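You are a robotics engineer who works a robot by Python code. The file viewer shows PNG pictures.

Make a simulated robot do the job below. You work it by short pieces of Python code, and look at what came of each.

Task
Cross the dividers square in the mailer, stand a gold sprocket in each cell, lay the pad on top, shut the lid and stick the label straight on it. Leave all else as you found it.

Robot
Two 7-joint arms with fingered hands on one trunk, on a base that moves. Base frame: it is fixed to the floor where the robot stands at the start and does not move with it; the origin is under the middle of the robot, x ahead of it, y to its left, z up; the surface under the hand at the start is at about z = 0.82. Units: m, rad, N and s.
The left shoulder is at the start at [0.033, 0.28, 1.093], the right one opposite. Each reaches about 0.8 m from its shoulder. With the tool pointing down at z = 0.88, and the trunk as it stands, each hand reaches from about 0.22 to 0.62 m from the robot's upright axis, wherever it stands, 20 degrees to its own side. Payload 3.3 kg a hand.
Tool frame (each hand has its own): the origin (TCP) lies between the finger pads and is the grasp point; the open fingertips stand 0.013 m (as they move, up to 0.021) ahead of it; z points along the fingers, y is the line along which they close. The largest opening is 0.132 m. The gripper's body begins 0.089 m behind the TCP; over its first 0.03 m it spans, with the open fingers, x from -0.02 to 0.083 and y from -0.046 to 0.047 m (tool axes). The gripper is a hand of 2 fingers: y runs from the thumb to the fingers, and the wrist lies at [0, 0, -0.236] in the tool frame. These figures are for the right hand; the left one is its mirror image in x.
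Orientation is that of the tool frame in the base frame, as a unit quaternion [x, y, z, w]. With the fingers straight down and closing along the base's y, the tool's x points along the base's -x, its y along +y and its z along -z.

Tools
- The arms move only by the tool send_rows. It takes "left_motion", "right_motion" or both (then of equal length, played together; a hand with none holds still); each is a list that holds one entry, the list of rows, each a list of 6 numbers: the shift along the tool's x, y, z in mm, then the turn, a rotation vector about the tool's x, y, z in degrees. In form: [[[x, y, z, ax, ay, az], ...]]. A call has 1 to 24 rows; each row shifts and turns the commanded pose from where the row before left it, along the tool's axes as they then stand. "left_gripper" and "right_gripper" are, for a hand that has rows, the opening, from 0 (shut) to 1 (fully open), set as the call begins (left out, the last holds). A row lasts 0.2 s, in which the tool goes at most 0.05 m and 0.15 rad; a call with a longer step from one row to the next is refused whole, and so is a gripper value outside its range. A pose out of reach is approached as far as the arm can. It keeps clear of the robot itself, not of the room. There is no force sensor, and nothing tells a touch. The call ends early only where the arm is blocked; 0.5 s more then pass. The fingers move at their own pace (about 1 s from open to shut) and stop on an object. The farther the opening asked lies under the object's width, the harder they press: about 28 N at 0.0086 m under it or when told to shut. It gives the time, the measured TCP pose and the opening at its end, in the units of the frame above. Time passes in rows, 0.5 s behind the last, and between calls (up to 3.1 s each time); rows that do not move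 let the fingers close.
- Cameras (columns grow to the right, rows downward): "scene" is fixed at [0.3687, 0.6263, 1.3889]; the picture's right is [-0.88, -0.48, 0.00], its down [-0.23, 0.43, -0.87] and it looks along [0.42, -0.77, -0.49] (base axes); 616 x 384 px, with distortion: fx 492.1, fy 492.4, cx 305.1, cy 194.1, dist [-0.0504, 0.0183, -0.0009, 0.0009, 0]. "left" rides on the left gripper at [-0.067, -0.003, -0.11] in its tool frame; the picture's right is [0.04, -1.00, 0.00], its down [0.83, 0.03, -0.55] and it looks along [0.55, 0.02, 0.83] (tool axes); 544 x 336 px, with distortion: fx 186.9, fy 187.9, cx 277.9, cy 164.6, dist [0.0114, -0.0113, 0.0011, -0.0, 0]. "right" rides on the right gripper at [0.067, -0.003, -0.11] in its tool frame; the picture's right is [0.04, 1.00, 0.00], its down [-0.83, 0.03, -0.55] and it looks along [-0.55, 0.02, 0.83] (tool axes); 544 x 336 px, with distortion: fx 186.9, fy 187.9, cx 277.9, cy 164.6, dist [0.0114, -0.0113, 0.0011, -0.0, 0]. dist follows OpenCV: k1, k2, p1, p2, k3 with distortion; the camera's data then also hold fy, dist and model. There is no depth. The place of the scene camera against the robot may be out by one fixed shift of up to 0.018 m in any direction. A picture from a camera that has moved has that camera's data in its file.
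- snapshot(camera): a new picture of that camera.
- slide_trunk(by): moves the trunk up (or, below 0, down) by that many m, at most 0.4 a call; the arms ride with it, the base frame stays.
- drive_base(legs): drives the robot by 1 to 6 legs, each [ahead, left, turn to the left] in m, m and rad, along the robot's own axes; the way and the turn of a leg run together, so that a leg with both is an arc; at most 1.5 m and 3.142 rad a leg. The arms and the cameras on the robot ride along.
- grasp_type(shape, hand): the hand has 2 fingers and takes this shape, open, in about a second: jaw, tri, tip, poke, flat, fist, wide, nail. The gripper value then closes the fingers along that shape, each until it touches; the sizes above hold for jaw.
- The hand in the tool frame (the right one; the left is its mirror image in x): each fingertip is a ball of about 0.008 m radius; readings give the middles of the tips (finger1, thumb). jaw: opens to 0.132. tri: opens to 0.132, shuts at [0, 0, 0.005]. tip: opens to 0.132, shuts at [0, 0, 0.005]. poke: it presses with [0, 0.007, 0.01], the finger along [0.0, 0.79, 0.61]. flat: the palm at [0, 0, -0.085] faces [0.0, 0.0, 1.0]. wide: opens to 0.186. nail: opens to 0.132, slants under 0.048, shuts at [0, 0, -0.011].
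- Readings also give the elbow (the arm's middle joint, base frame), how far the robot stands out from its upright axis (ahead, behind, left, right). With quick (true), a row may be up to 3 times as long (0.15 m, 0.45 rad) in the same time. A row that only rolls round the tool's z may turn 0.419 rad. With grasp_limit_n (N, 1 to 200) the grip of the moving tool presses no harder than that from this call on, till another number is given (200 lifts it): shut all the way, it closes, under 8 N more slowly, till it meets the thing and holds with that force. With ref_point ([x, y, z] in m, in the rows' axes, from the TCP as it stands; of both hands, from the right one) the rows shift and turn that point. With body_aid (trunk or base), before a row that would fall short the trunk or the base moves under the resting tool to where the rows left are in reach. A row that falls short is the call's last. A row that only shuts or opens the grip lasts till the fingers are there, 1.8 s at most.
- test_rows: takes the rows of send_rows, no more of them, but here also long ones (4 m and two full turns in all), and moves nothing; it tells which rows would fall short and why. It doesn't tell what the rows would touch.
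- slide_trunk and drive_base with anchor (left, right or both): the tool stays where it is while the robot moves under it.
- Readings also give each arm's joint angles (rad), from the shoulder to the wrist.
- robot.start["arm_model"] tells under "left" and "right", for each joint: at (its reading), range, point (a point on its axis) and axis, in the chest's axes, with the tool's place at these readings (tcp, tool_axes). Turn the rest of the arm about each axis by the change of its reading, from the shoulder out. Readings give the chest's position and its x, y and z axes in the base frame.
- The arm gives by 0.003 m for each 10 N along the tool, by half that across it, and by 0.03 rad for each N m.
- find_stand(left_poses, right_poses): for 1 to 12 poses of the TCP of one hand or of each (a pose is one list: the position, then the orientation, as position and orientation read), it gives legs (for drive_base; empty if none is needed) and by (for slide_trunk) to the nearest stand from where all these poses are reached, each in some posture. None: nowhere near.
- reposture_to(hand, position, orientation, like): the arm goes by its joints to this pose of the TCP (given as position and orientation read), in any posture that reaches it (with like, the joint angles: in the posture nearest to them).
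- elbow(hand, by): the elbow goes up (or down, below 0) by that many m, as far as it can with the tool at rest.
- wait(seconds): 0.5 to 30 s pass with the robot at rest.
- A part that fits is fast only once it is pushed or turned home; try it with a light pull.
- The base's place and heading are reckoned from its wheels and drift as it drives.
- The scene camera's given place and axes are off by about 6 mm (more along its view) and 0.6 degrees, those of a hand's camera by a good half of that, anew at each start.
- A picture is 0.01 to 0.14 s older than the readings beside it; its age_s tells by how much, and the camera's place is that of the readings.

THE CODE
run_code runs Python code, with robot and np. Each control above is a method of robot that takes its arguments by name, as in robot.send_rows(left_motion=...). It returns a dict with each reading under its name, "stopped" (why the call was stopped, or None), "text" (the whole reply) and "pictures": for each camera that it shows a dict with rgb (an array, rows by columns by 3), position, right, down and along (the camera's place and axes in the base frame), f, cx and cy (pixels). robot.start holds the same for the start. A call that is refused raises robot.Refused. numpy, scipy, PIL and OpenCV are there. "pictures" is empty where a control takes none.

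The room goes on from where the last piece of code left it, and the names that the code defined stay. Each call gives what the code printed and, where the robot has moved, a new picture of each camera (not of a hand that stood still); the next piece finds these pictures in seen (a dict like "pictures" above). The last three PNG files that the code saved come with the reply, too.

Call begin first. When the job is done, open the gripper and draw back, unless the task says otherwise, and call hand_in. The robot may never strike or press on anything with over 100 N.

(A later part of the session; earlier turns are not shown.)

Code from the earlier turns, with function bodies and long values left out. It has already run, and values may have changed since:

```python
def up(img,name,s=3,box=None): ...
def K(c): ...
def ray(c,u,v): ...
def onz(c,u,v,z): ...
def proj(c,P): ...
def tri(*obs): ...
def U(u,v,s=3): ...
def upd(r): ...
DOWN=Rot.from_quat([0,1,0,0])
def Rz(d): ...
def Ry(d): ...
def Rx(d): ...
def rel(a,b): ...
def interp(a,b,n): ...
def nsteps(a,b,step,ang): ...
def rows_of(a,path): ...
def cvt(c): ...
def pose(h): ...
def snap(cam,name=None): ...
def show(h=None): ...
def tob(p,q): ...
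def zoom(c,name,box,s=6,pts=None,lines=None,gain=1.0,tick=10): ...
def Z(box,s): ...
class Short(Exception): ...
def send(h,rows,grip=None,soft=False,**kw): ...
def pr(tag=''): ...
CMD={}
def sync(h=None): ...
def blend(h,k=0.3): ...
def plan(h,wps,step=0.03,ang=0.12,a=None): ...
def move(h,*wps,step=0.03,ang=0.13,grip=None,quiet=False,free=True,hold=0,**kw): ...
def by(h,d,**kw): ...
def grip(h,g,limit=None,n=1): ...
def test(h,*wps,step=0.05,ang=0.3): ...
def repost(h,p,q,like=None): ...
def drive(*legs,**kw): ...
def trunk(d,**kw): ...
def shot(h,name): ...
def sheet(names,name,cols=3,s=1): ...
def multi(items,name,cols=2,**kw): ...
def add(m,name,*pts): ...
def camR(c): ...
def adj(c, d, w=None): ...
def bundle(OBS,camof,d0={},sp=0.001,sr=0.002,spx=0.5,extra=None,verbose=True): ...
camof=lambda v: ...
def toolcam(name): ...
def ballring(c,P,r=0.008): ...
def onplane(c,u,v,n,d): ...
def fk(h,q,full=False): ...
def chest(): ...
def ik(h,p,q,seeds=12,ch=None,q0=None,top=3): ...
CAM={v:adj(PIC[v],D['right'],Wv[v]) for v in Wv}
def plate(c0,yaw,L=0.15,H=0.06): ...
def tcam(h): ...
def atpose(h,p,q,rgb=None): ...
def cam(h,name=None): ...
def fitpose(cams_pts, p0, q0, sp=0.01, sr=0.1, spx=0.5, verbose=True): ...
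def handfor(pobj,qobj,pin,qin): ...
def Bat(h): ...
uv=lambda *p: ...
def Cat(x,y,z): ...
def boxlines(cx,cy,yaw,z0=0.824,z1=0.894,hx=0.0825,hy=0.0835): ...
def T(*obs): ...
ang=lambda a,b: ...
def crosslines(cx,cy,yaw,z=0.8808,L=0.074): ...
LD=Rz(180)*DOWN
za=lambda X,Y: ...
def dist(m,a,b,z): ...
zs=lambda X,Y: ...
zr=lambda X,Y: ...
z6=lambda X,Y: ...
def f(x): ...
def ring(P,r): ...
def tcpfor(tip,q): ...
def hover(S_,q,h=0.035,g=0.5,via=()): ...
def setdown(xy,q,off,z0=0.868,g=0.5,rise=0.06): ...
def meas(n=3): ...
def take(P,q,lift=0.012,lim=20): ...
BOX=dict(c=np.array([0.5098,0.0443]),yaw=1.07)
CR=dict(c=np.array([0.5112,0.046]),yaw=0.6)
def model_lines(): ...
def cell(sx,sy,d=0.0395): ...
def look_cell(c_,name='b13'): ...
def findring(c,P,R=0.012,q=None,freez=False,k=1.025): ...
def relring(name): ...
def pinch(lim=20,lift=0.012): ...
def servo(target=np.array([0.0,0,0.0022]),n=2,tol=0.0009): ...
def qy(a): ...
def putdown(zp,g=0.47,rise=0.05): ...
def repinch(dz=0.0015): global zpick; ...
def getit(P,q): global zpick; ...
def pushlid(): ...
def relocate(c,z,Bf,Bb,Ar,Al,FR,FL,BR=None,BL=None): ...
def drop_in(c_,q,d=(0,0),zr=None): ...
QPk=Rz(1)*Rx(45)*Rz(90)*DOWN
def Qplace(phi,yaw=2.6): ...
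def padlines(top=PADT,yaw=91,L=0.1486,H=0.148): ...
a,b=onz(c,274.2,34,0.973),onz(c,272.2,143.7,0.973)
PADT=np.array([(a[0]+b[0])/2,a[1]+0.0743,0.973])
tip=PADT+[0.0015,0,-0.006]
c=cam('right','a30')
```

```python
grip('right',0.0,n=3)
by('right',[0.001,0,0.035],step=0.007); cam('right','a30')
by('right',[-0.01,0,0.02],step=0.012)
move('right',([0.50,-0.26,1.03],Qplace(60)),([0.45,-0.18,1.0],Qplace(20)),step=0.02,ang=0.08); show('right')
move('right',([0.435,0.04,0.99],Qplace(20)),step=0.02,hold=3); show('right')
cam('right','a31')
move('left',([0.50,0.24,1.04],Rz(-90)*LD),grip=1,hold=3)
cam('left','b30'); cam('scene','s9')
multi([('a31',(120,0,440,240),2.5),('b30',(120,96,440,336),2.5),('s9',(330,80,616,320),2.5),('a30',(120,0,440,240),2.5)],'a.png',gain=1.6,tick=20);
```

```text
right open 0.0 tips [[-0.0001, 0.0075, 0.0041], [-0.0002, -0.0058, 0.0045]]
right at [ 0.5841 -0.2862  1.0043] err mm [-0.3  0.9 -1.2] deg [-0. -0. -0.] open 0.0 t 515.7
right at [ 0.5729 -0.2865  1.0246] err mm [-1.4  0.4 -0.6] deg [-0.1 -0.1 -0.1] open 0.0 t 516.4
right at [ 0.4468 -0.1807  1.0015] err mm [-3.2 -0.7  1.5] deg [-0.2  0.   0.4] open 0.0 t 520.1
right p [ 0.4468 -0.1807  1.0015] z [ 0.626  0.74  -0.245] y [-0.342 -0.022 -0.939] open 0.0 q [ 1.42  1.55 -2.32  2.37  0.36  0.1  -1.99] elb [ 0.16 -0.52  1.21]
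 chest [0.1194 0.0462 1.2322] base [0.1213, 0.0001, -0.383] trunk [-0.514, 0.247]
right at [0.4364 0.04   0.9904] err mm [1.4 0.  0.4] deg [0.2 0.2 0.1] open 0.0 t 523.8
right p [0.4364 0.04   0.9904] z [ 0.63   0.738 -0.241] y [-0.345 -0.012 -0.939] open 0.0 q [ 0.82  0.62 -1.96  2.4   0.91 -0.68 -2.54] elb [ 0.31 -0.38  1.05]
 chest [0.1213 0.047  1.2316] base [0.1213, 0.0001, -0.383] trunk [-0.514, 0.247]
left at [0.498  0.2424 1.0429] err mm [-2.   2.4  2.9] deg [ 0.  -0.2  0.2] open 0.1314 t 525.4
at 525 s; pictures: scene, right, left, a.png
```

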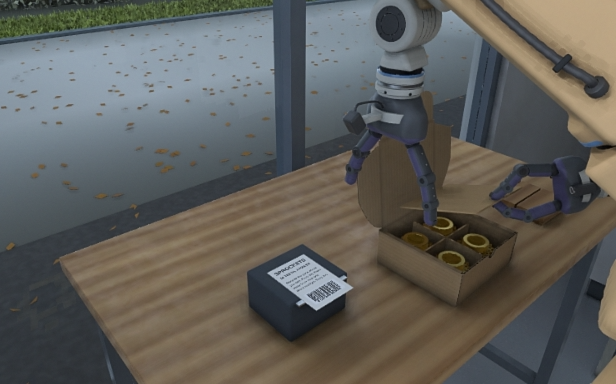

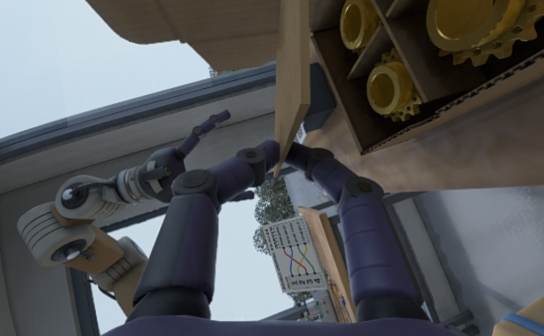

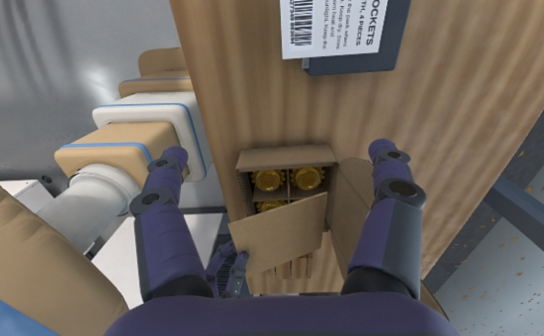

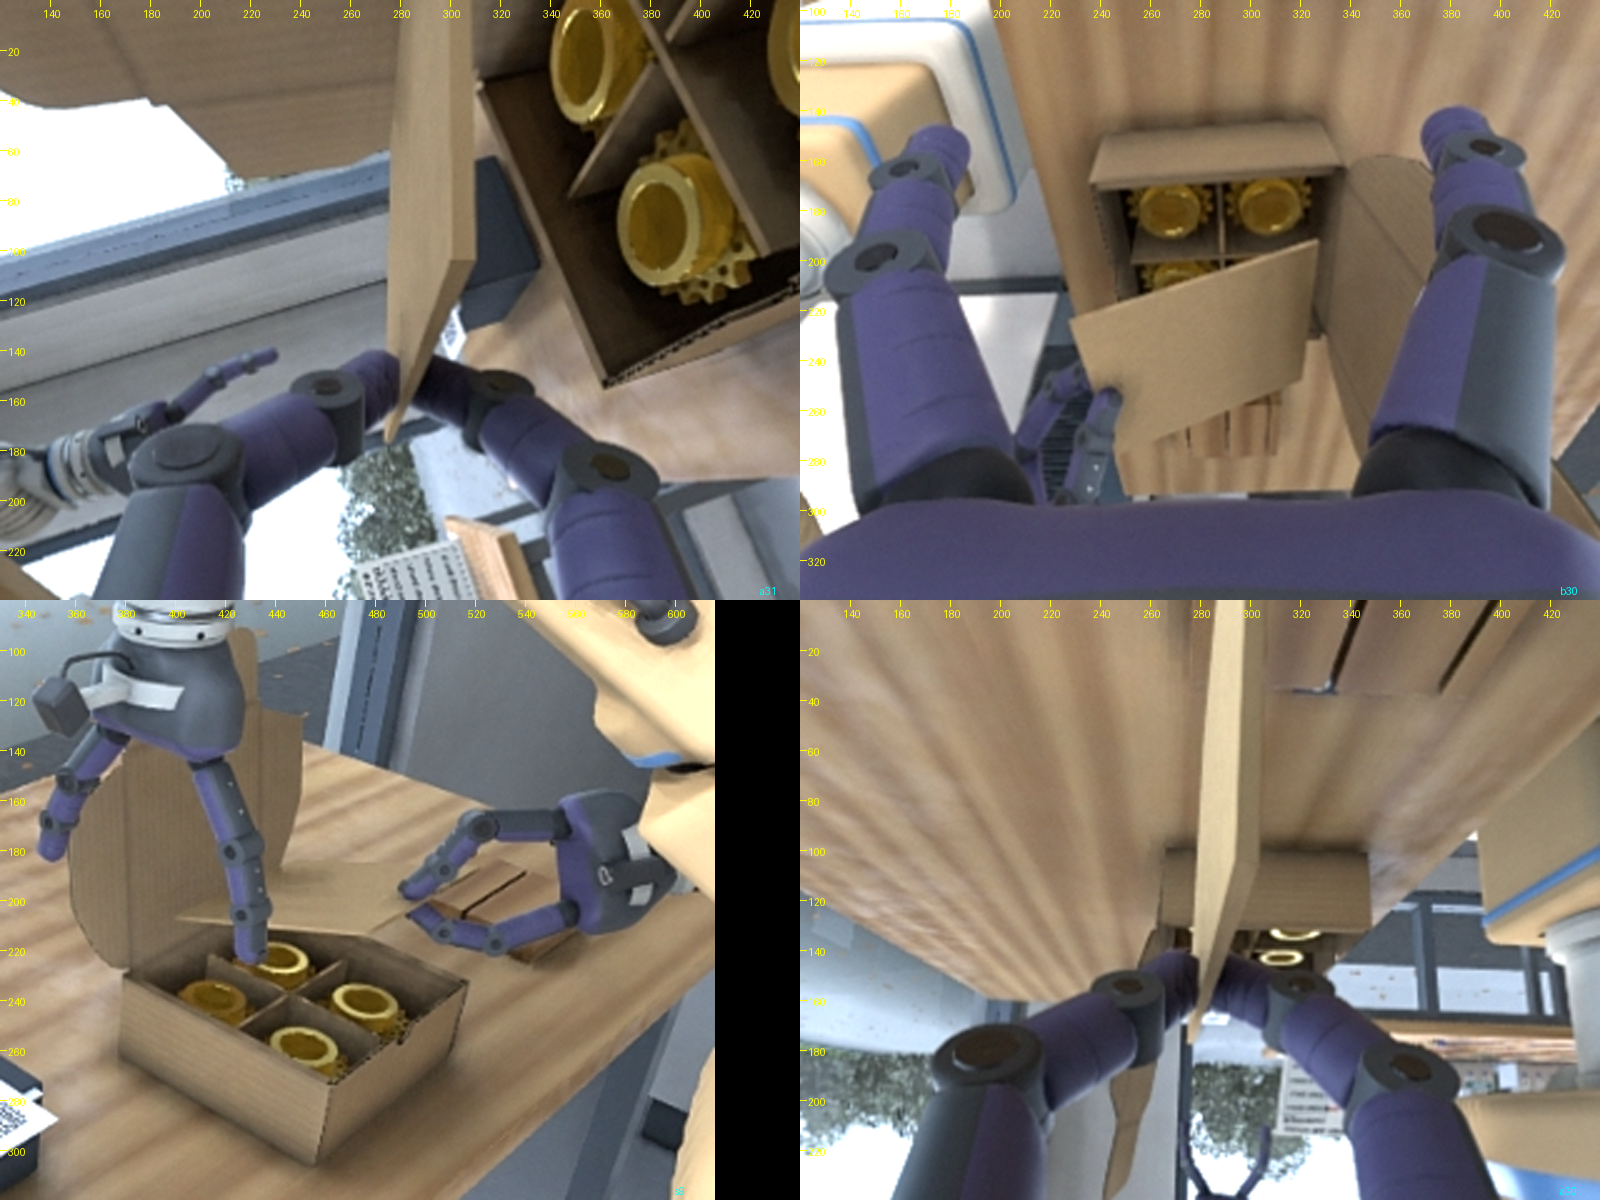

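```python
import inspect
print(BOX, CR)
show('right'); show('left')
```

```text
{'c': array([0.5143, 0.0426]), 'yaw': np.float64(2.6400015103578753)} {'c': array([0.5158, 0.0443]), 'yaw': np.float64(1.8930387924909942)}
right p [0.4364 0.0399 0.9905] z [ 0.632  0.737 -0.24 ] y [-0.343 -0.011 -0.939] open 0.0 q [ 0.82  0.62 -1.96  2.4   0.9  -0.68 -2.54] elb [ 0.31 -0.38  1.05]
 chest [0.1213 0.0465 1.2321] base [0.1213, 0.0001, -0.383] trunk [-0.514, 0.247]
left p [0.498  0.2424 1.0429] z [ 0.003  0.001 -1.   ] y [-1.    -0.003 -0.003] open 0.1314 q [ 2.25  0.37 -2.08  1.84 -1.18  0.52 -0.15] elb [0.37 0.41 1.39]
 chest [0.1213 0.0465 1.2321] base [0.1213, 0.0001, -0.383] trunk [-0.514, 0.247]
at 525 s; pictures: none, as the robot has not moved
```

```python
cam('right','a32');cam('left','b31');cam('scene','s10')
A=multi([('a32',(0,0,544,336),2),('b31',(0,0,544,336),2),('s10',(0,0,616,384),1.75)],'o.png',cols=2)
z=multi([('a32',(120,0,440,240),2.5),('b31',(120,96,440,336),2.5),('s10',(330,80,616,320),2.5)],'m.png',cols=2)
```

```text
at 525 s; pictures: m.png
```

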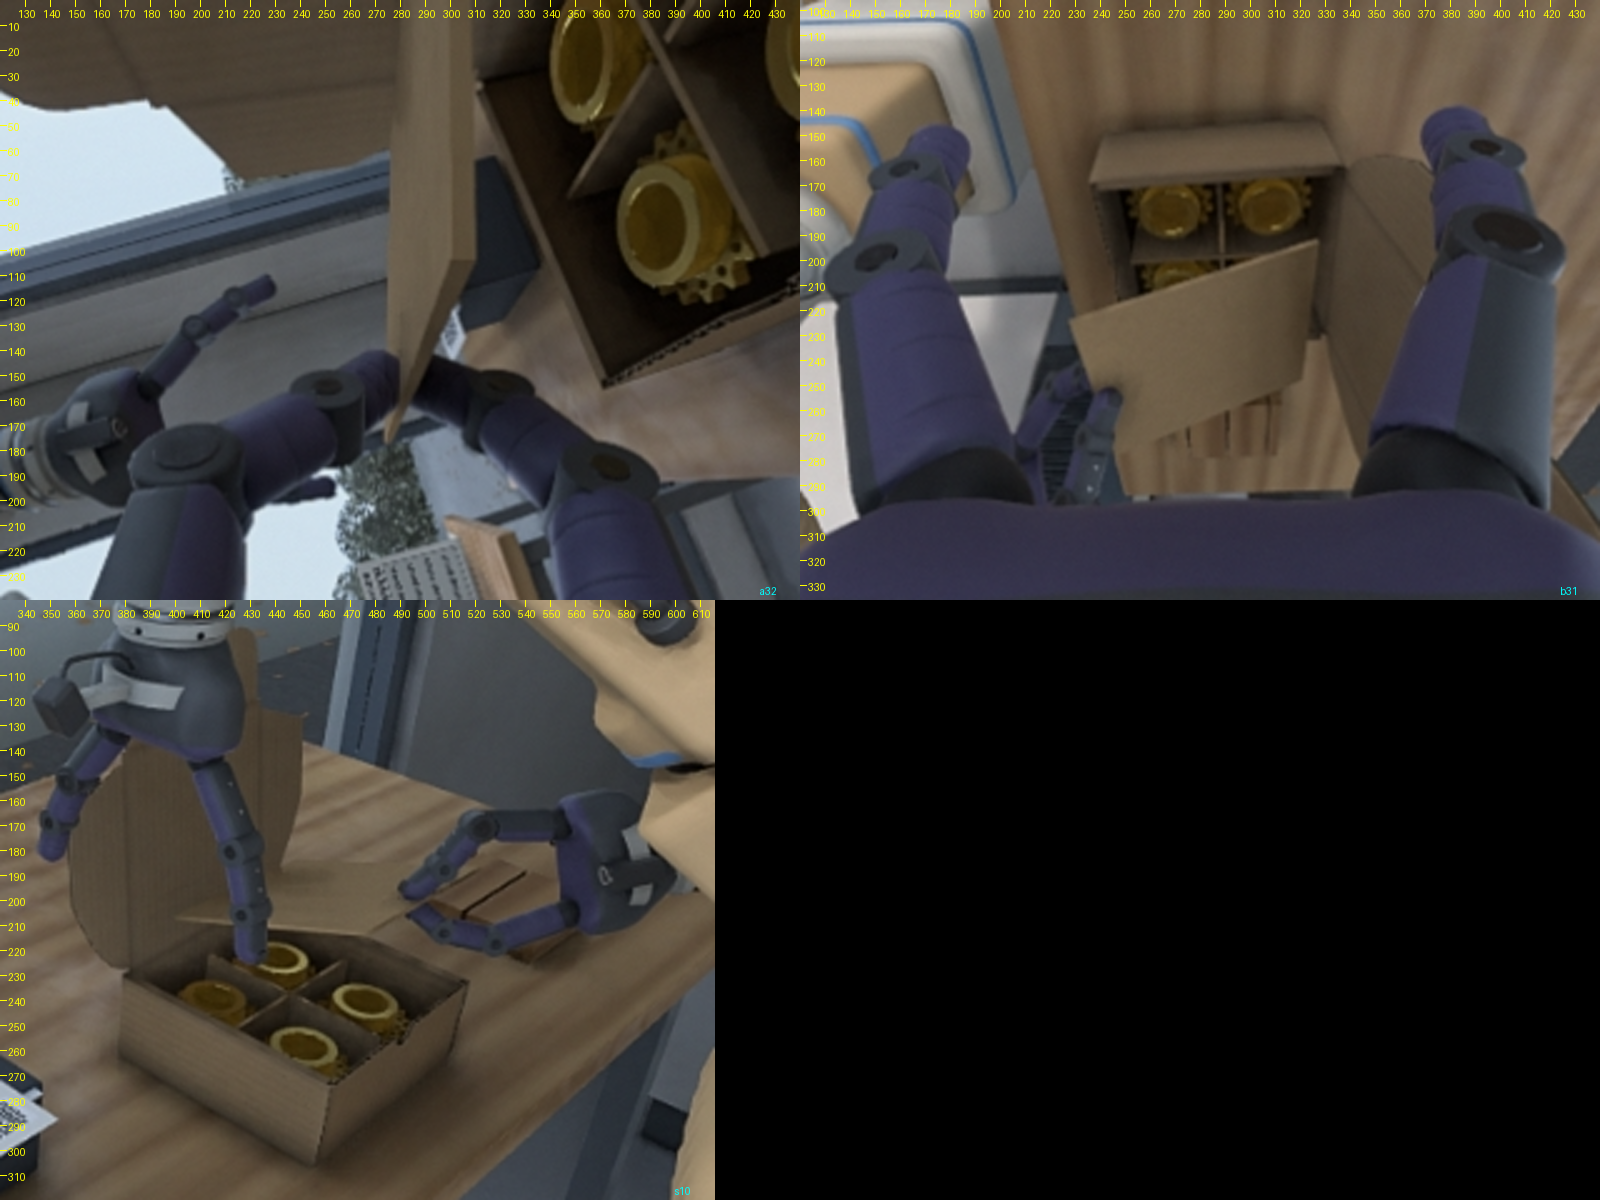

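```python
z=multi([('b31',(220,135,350,295),5),('a32',(250,20,380,180),5),('s10',(370,170,530,300),5)],'m.png',cols=3,gain='auto')
```

```text
at 525 s; pictures: none, as the robot has not moved
```

View m.png

```text
The path m.png is not an absolute path, it should start with `/`. Maybe you meant /m.png?
```

```python
import os; print(os.getcwd())
z=multi([('b31',(220,135,350,295),5),('a32',(250,20,380,180),5),('s10',(370,170,530,300),5)],'m2.png',cols=2,gain='auto')
```

```text
/workdir/runs/start0
at 525 s; pictures: m2.png
```

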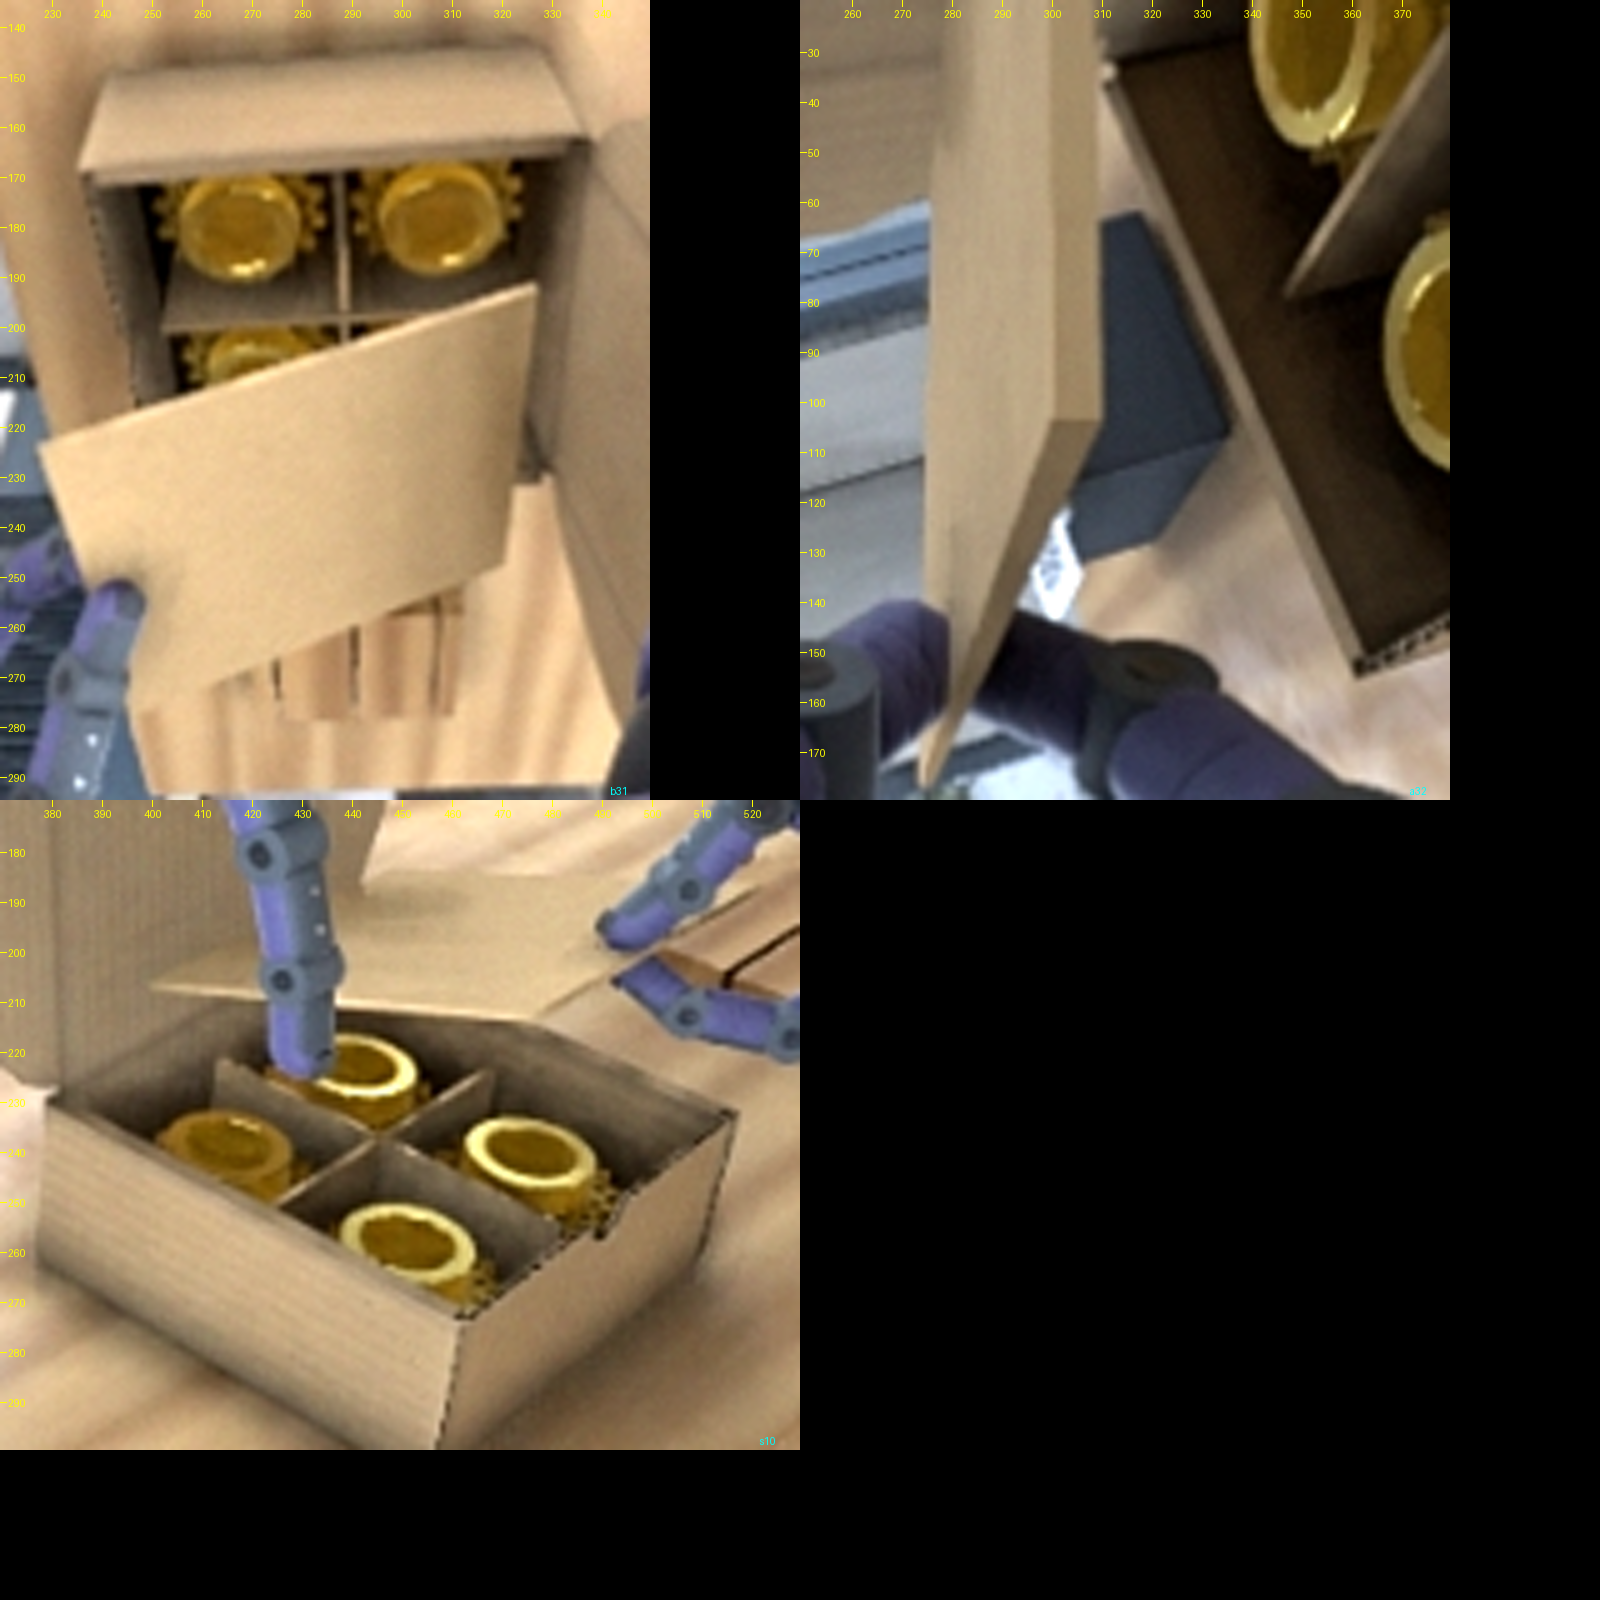

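```python
h_=0.0743
def P_(X,Y): t=z(X,Y); return CAM[t[0]],(t[1],t[2])
pts=[]
for loc,XY in [((-h_,h_,0),(39,445)),((h_,h_,0),(537,286)),((h_,-h_,0),(503,563)),
               ((-h_,-h_,0.0015),(1054,420)),((-h_,-h_,-0.0015),(1102,420)),((-h_,h_,0),(926,785)),
               ((h_,h_,0),(150,987)),((-h_,h_,0),(537,1018))]:
    c,uv=P_(*XY); pts.append((c,np.array(loc),uv))
q0=Rz(2.6)*Ry(24); p0=CMD['right'][0]+q0.apply([0.068,0,0])
pp,pq=fitpose(pts,p0,q0,sp=0.02,sr=0.3)
print(pp,pq.as_euler('ZYX',degrees=True))
pp2,pq2=fitpose(pts[:6],p0,q0,sp=0.02,sr=0.3)
print(pp2,pq2.as_euler('ZYX',degrees=True))
for nm,XY,zz in [('FL',(80,170),.889),('BL',(590,140),.889),('BR',(545,482),.889),('Bf',(165,326),.877),('ctr',(345,319),.877),
  ('aFL',(1356,677),.889),('aAl',(1290,293),.877),('aBL',(1108,75),.889),
  ('sFL',(462,1320),.889),('sFR',(738,1112),.889),('sBL',(46,1098),.889),('sctr',(380,1138),.877),('sAr',(488,1071),.877),('sBb',(220,1060),.877)]:
    c,uv=P_(*XY); print(nm,onz(c,*uv,zz))
R=Rz(BOX['yaw'])
for l in [(-0.0865,-0.0915),(-0.0865,0.0915),(0.0845,-0.0915),(0.0845,0.0915)]: print(l,BOX['c']+R.apply([*l,0])[:2])
```

```text
res px [-0.9 -0.7 -0.6  0.  -0.9 -0.2 -0.8 -0.4  0.7  0.2 -0.2 -0.2  0.3 -1.  -0.9  0.1] shift mm [ 4.2 -0.9  3.3] rot deg [ 2.46 -5.12 -1.05]
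[0.5017 0.0419 0.9658] [ 2.4236 18.7717  2.396 ]
res px [-0.8 -0.8  0.   0.3 -0.5  0.  -0.7 -0.3  0.7  0.2 -0.5 -0.4] shift mm [ 4.7 -0.4  3.8] rot deg [ 2.63 -5.53 -1.09]
[0.5022 0.0425 0.9663] [ 2.4289 18.3581  2.556 ]
FL [0.4246 0.1273 0.889 ]
BL [0.5997 0.1337 0.889 ]
BR [ 0.6061 -0.0481  0.889 ]
Bf [0.4438 0.0412 0.877 ]
ctr [0.5172 0.0424 0.877 ]
aFL [0.4232 0.1271 0.889 ]
aAl [0.5112 0.1137 0.877 ]
aBL [0.5917 0.1319 0.889 ]
sFL [0.4238 0.1297 0.889 ]
sFR [ 0.4306 -0.0517  0.889 ]
sBL [0.5987 0.1358 0.889 ]
sctr [0.5143 0.0471 0.877 ]
sAr [ 0.5157 -0.0229  0.877 ]
sBb [0.5865 0.05   0.877 ]
(-0.0865, -0.0915) [ 0.4321 -0.0528]
(-0.0865, 0.0915) [0.4237 0.13  ]
(0.0845, -0.0915) [ 0.6029 -0.0449]
(0.0845, 0.0915) [0.5945 0.1379]
at 525 s; pictures: none, as the robot has not moved
```

```python
BOX['c']=np.array([0.5155,0.0412]); BOX['yaw']=2.2
P,Q=CMD['right']
PIN=Q.inv().apply(pp2-P); QIN=Q.inv()*pq2
print(PIN*1000)
def padhand(phi,far,zf,dy=0,yaw=2.2):
    q=Rz(yaw)*Ry(phi)
    pf=np.array([*BOX['c'],0])+Rz(BOX['yaw']).apply([far,dy,zf])
    return handfor(pf-q.apply([h_,0,0]),q,PIN,QIN)
w1=padhand(24,0.075,0.900); w2=padhand(24,0.076,0.8805)
print(w1[0],w2[0])
ok=test('right',w1,w2,(w2[0]+[-0.04,0,0.0],w2[1]))
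if ok:
    move('right',w1,step=0.015,ang=0.05)
    cam('right','a33');cam('left','b32');cam('scene','s11')
    def padmodel(h='right'):
        P,Q=CMD[h]; p=P+Q.apply(PIN); q=Q*QIN
        return [[p+q.apply([a*h_,b*h_,0]) for a,b in ((-1,-1),(1,-1),(1,1),(-1,1),(-1,-1))]]
    z=multi([(CAM['b32'],(220,135,350,295),5),(CAM['a33'],(230,0,400,180),4.4),(CAM['s11'],(370,170,530,300),5)],'m3.png',cols=2,gain='auto',lines=padmodel())
```

```text
[50.5697 -0.5026 49.6843]
[0.4585 0.0395 0.9605] [0.4595 0.0395 0.941 ]
every row is in reach
right at [0.4593 0.0397 0.9609] err mm [0.7 0.3 0.4] deg [-0.2 -0.1  0.1] open 0.0 t 527.1
at 527 s; pictures: scene, right, m3.png
```

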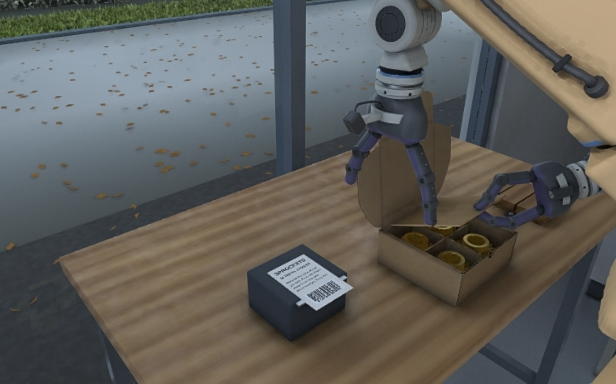

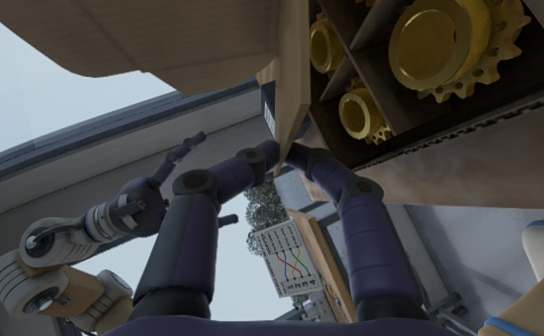

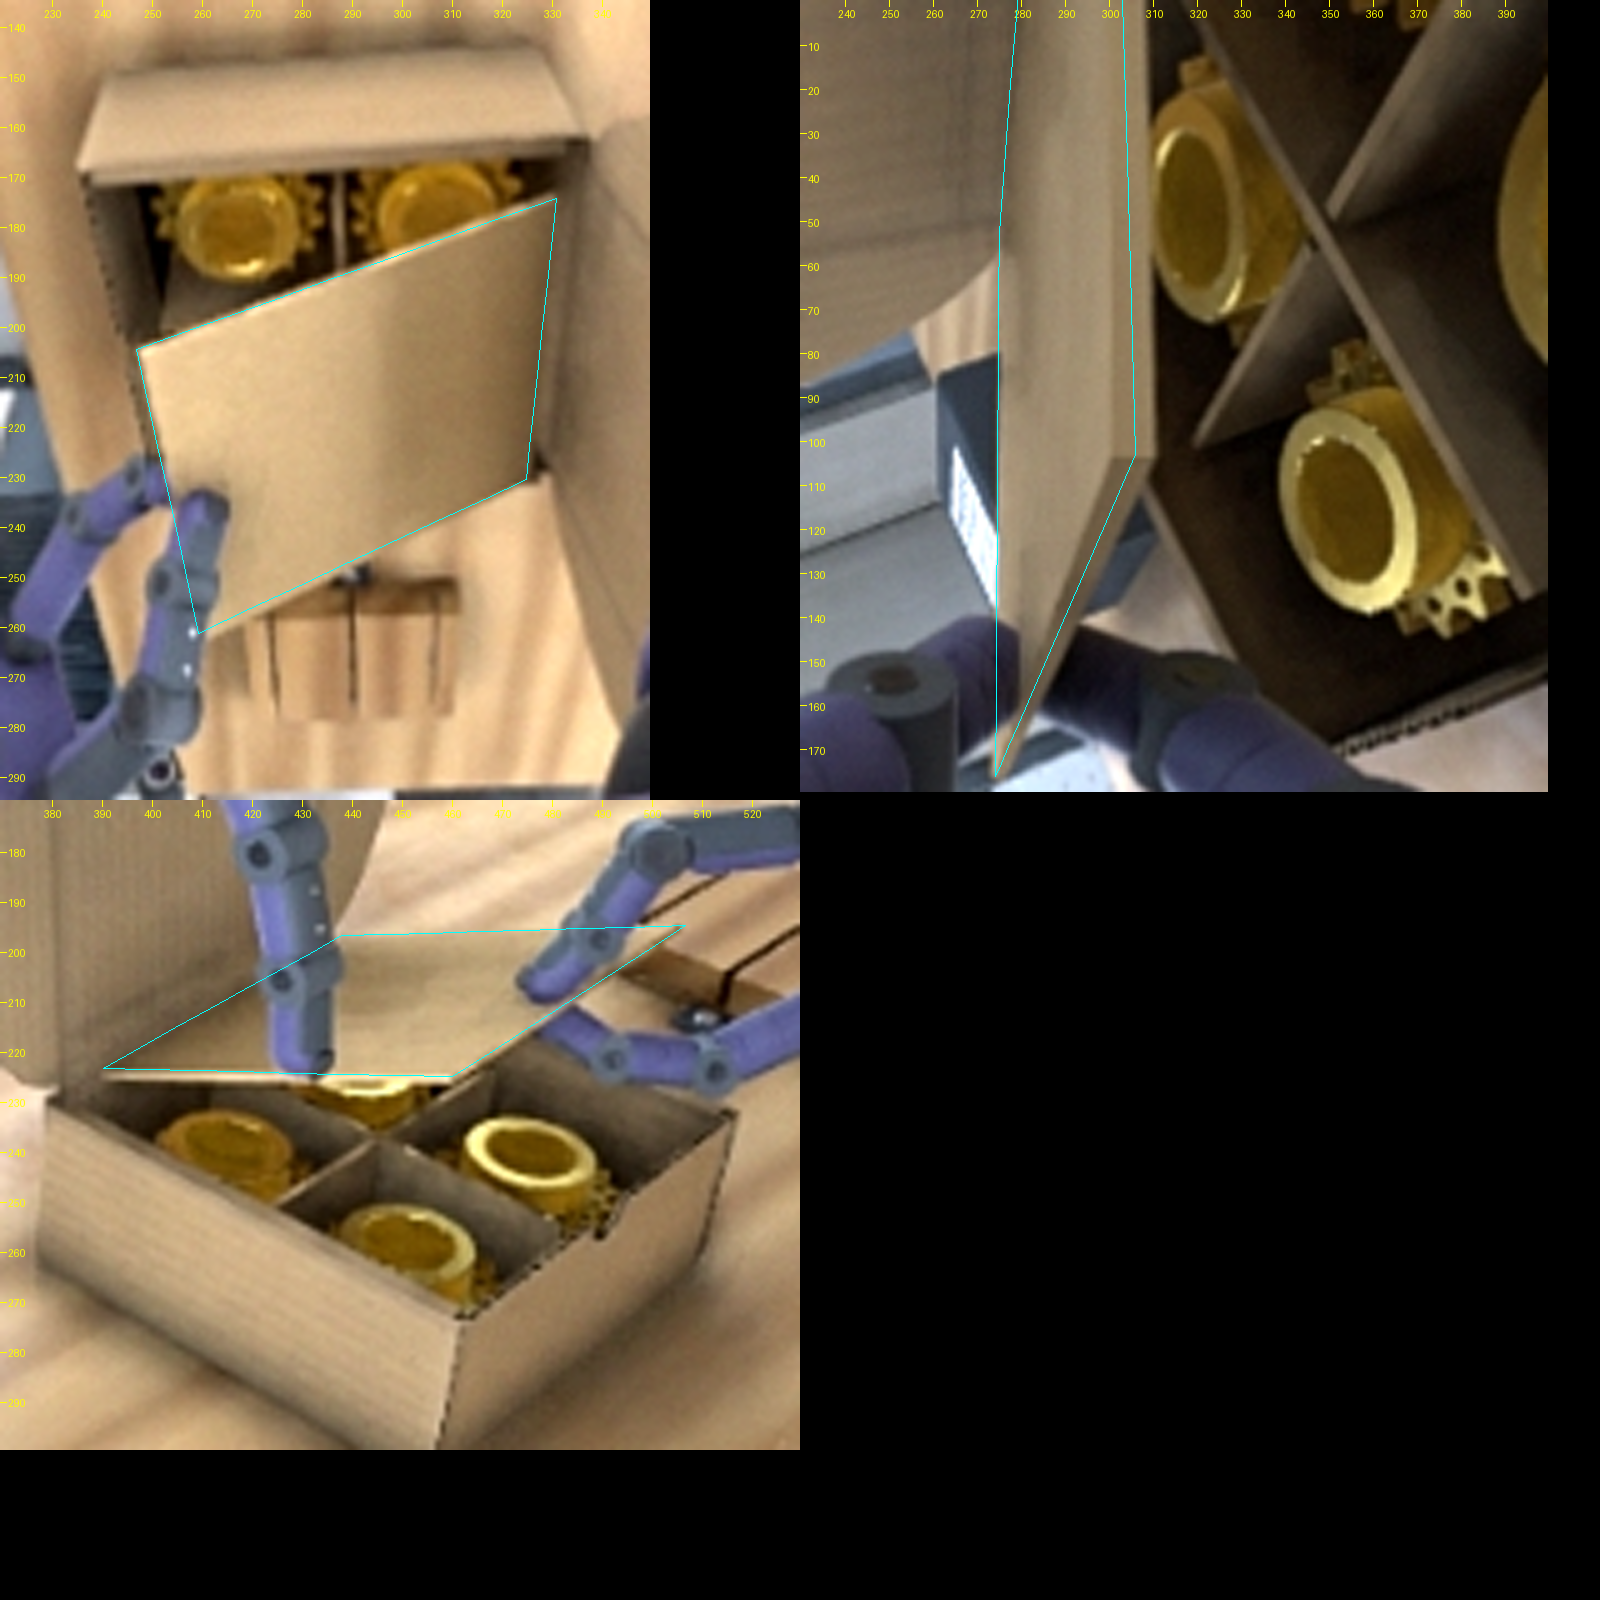

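```python
move('right',w2,step=0.007,ang=0.05)
wl=(np.array([0.51,0.12,1.06]),Rx(10)*Rz(-90)*LD)
if test('left',wl): move('left',wl)
cam('right','a34');cam('left','b33');cam('scene','s12')
z=multi([(CAM['b33'],(190,40,390,240),4),(CAM['a34'],(230,0,400,180),4.4),(CAM['s12'],(370,170,530,300),5)],'m4.png',cols=2,gain='auto',lines=padmodel())
```

```text
right at [0.4596 0.0383 0.9409] err mm [ 0.1 -1.1 -0.1] deg [-0.2 -0.1  0.1] open 0.0 t 528.1
every row is in reach
left at [0.5078 0.1197 1.0602] err mm [-2.2 -0.3  0.2] deg [-0.3  0.   0.2] open 0.1314 t 530.6
at 531 s; pictures: scene, right, left, m4.png
```

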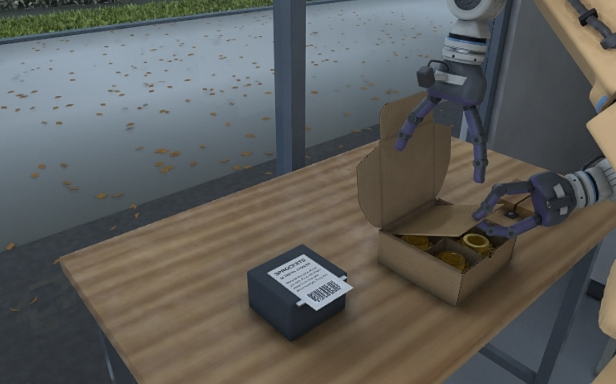

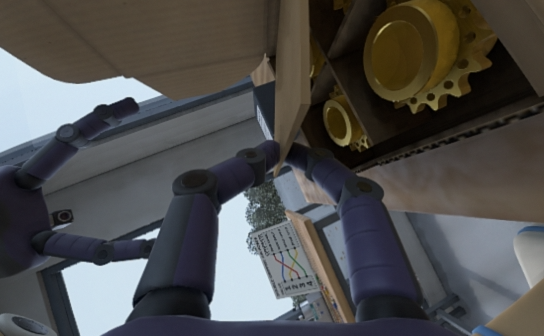

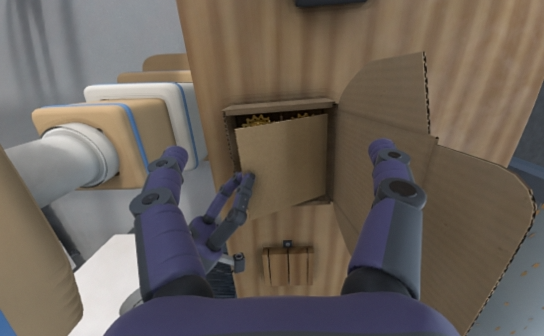

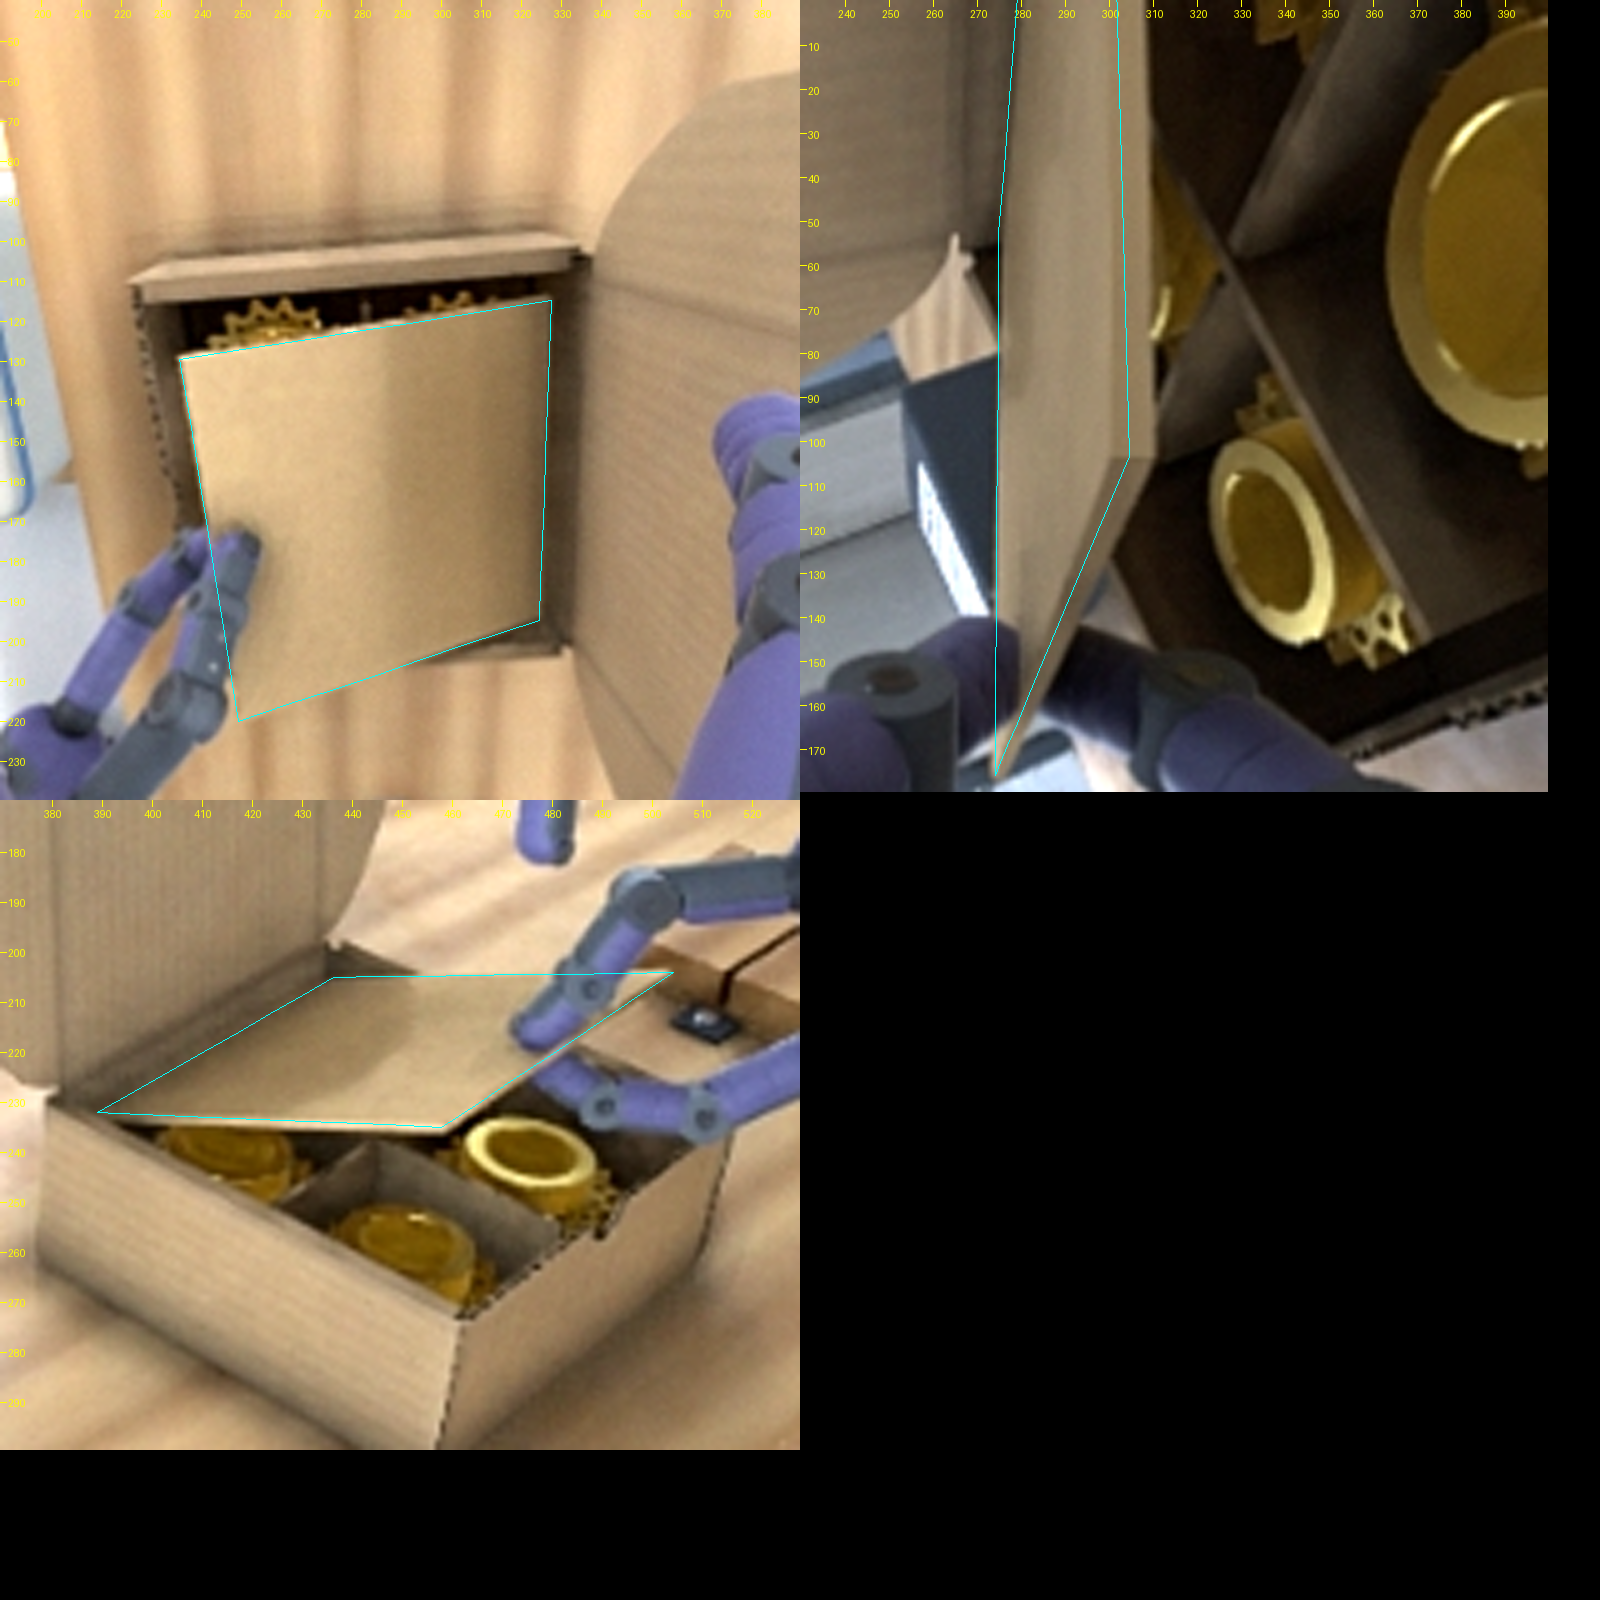

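```python
zz=Z((190,40,390,240),4); c=CAM['b33']
def toB(p): return Rz(-BOX['yaw']).apply(np.array(p)-[*BOX['c'],0])
for nm,XY,z_ in [('FLo',(130,283),.889),('FLi',(142,303),.889),('BLo',(582,249),.889),('BLi',(570,270),.889),('BRo',(566,656),.889),('Ro',(420,665),.889),('padBL',(552,298),.880),('padBR',(540,620),.880),('padFL',(178,356),.940),('padFR',(238,720),.940)]:
    print(nm,toB(onz(c,*zz(*XY),z_))*1000)
```

```text
FLo [-87.0011  93.0955 889.    ]
FLi [-83.7909  85.4102 889.    ]
BLo [ 84.6357  93.7115 889.    ]
BLi [ 80.5208  86.4256 889.    ]
BRo [ 87.097  -89.7822 889.    ]
Ro [ 17.9198 -90.3206 889.    ]
padBL [ 76.3555  74.9597 880.    ]
padBR [ 76.4304 -74.9323 880.    ]
padFL [-60.4338  75.0561 940.    ]
padFR [-60.1543 -74.648  940.    ]
at 531 s; pictures: none, as the robot has not moved
```

```python
by('right',[0,0.0015,-0.001])
P,Q=CMD['right']
d=Rz(2.2).apply([-1,0,0])
path=[(P+d*0.001,Q),(P+d*0.04+[0,0,0.003],Q),(P+d*0.05+[0,0,0.008],Q)]
r=send('right',rows_of((P,Q),path),0.13); CMD['right']=path[-1]
show('right')
cam('right','a35');cam('left','b34');cam('scene','s13')
z=multi([('b34',(190,60,390,260),4),('s13',(370,170,530,300),5)],'m5.png',cols=2,gain='auto')
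```

```text
right at [0.4594 0.0402 0.9399] err mm [-0.2 -0.4 -0.1] deg [ 0.1 -0.2  0.1] open 0.0 t 531.2
right p [0.4087 0.0351 0.9466] z [ 0.594  0.733 -0.332] y [-0.427 -0.062 -0.902] open 0.0189 q [ 0.77  0.62 -2.03  2.38  0.91 -0.68 -2.52] elb [ 0.3  -0.39  1.04]
 chest [0.1212 0.045  1.2319] base [0.1214, 0.0001, -0.383] trunk [-0.514, 0.247]
at 532 s; pictures: scene, right, m5.png
```

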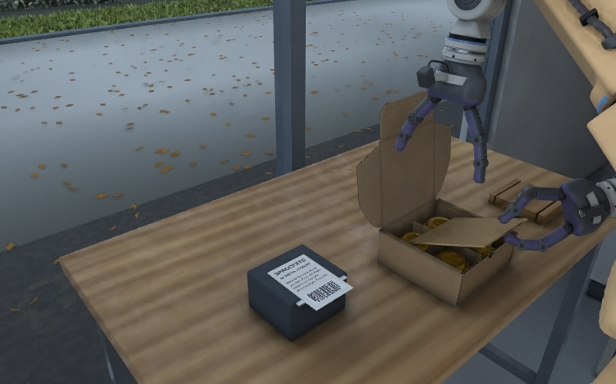

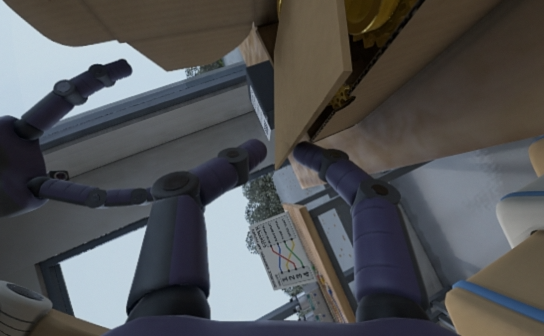

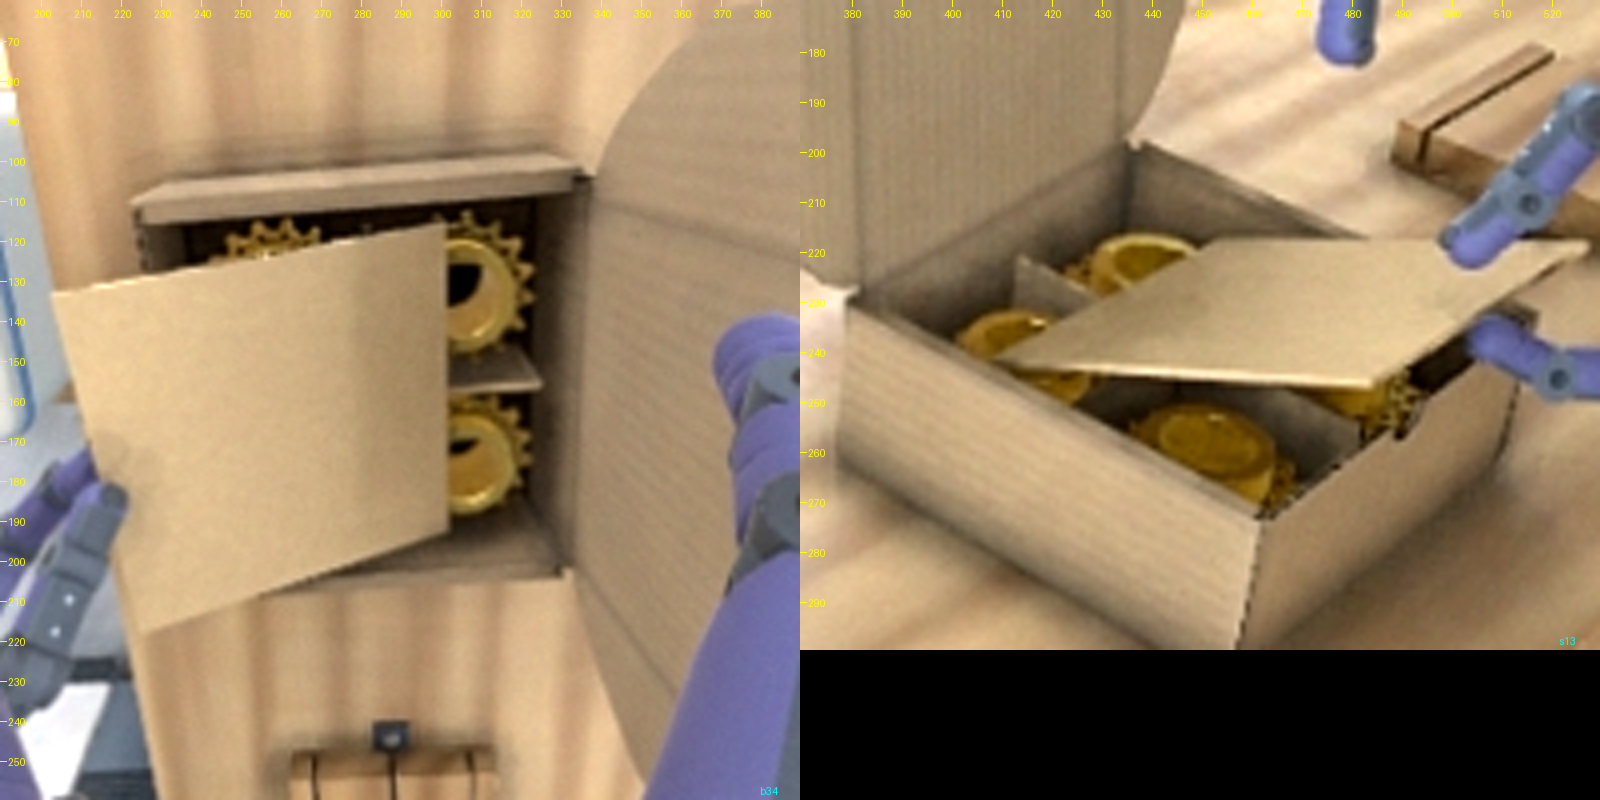

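```python
zz=z
z2=multi([('a35',(230,40,380,190),6)],'m6.png',cols=1,gain='auto')
pts=[]
for loc,XY in [((-h_,h_,0),(52,292)),((h_,h_,0),(445,222)),((h_,-h_,0),(448,528)),((-h_,-h_,0),(146,636)),((h_,h_,0),(997,363)),((-h_,h_,0),(1372,384)),((-h_,-h_,0),(1590,246))]:
    t=zz(*XY); pts.append((CAM[t[0]],np.array(loc),t[1:]))
q0=Rz(2.6)*Ry(22); p0=CMD['right'][0]+q0.apply([0.072,0,-0.008])
pp,pq=fitpose(pts,p0,q0,sp=0.02,sr=0.3)
print(pp,pq.as_euler('ZYX',degrees=True))
P,Q=pose('right')
for tip in ([0,0.008+0.0095,0.007],[0,-0.009-0.0095,0.007]):
    print(pq.inv().apply(P+Q.apply(tip)-pp)*1000)
print(r['right_fingertips'])
```

```text
res px [-0.4  1.3 -0.9  0.5 -0.2  0.5 -1.  -0.5 -1.6  0.1 -0.6  0.3 -1.1 -0.2] shift mm [ 7.1 -2.4 -8.5] rot deg [3.88 1.51 0.02]
[0.4803 0.0391 0.9051] [ 4.2703 23.2749  4.2908]
[-77.9056   5.0332  -8.411 ]
[-76.4844   8.8135  27.3618]
[[-0.0003, 0.0165, 0.0051], [-0.0001, -0.0167, 0.0037]]
at 532 s; pictures: m6.png
```

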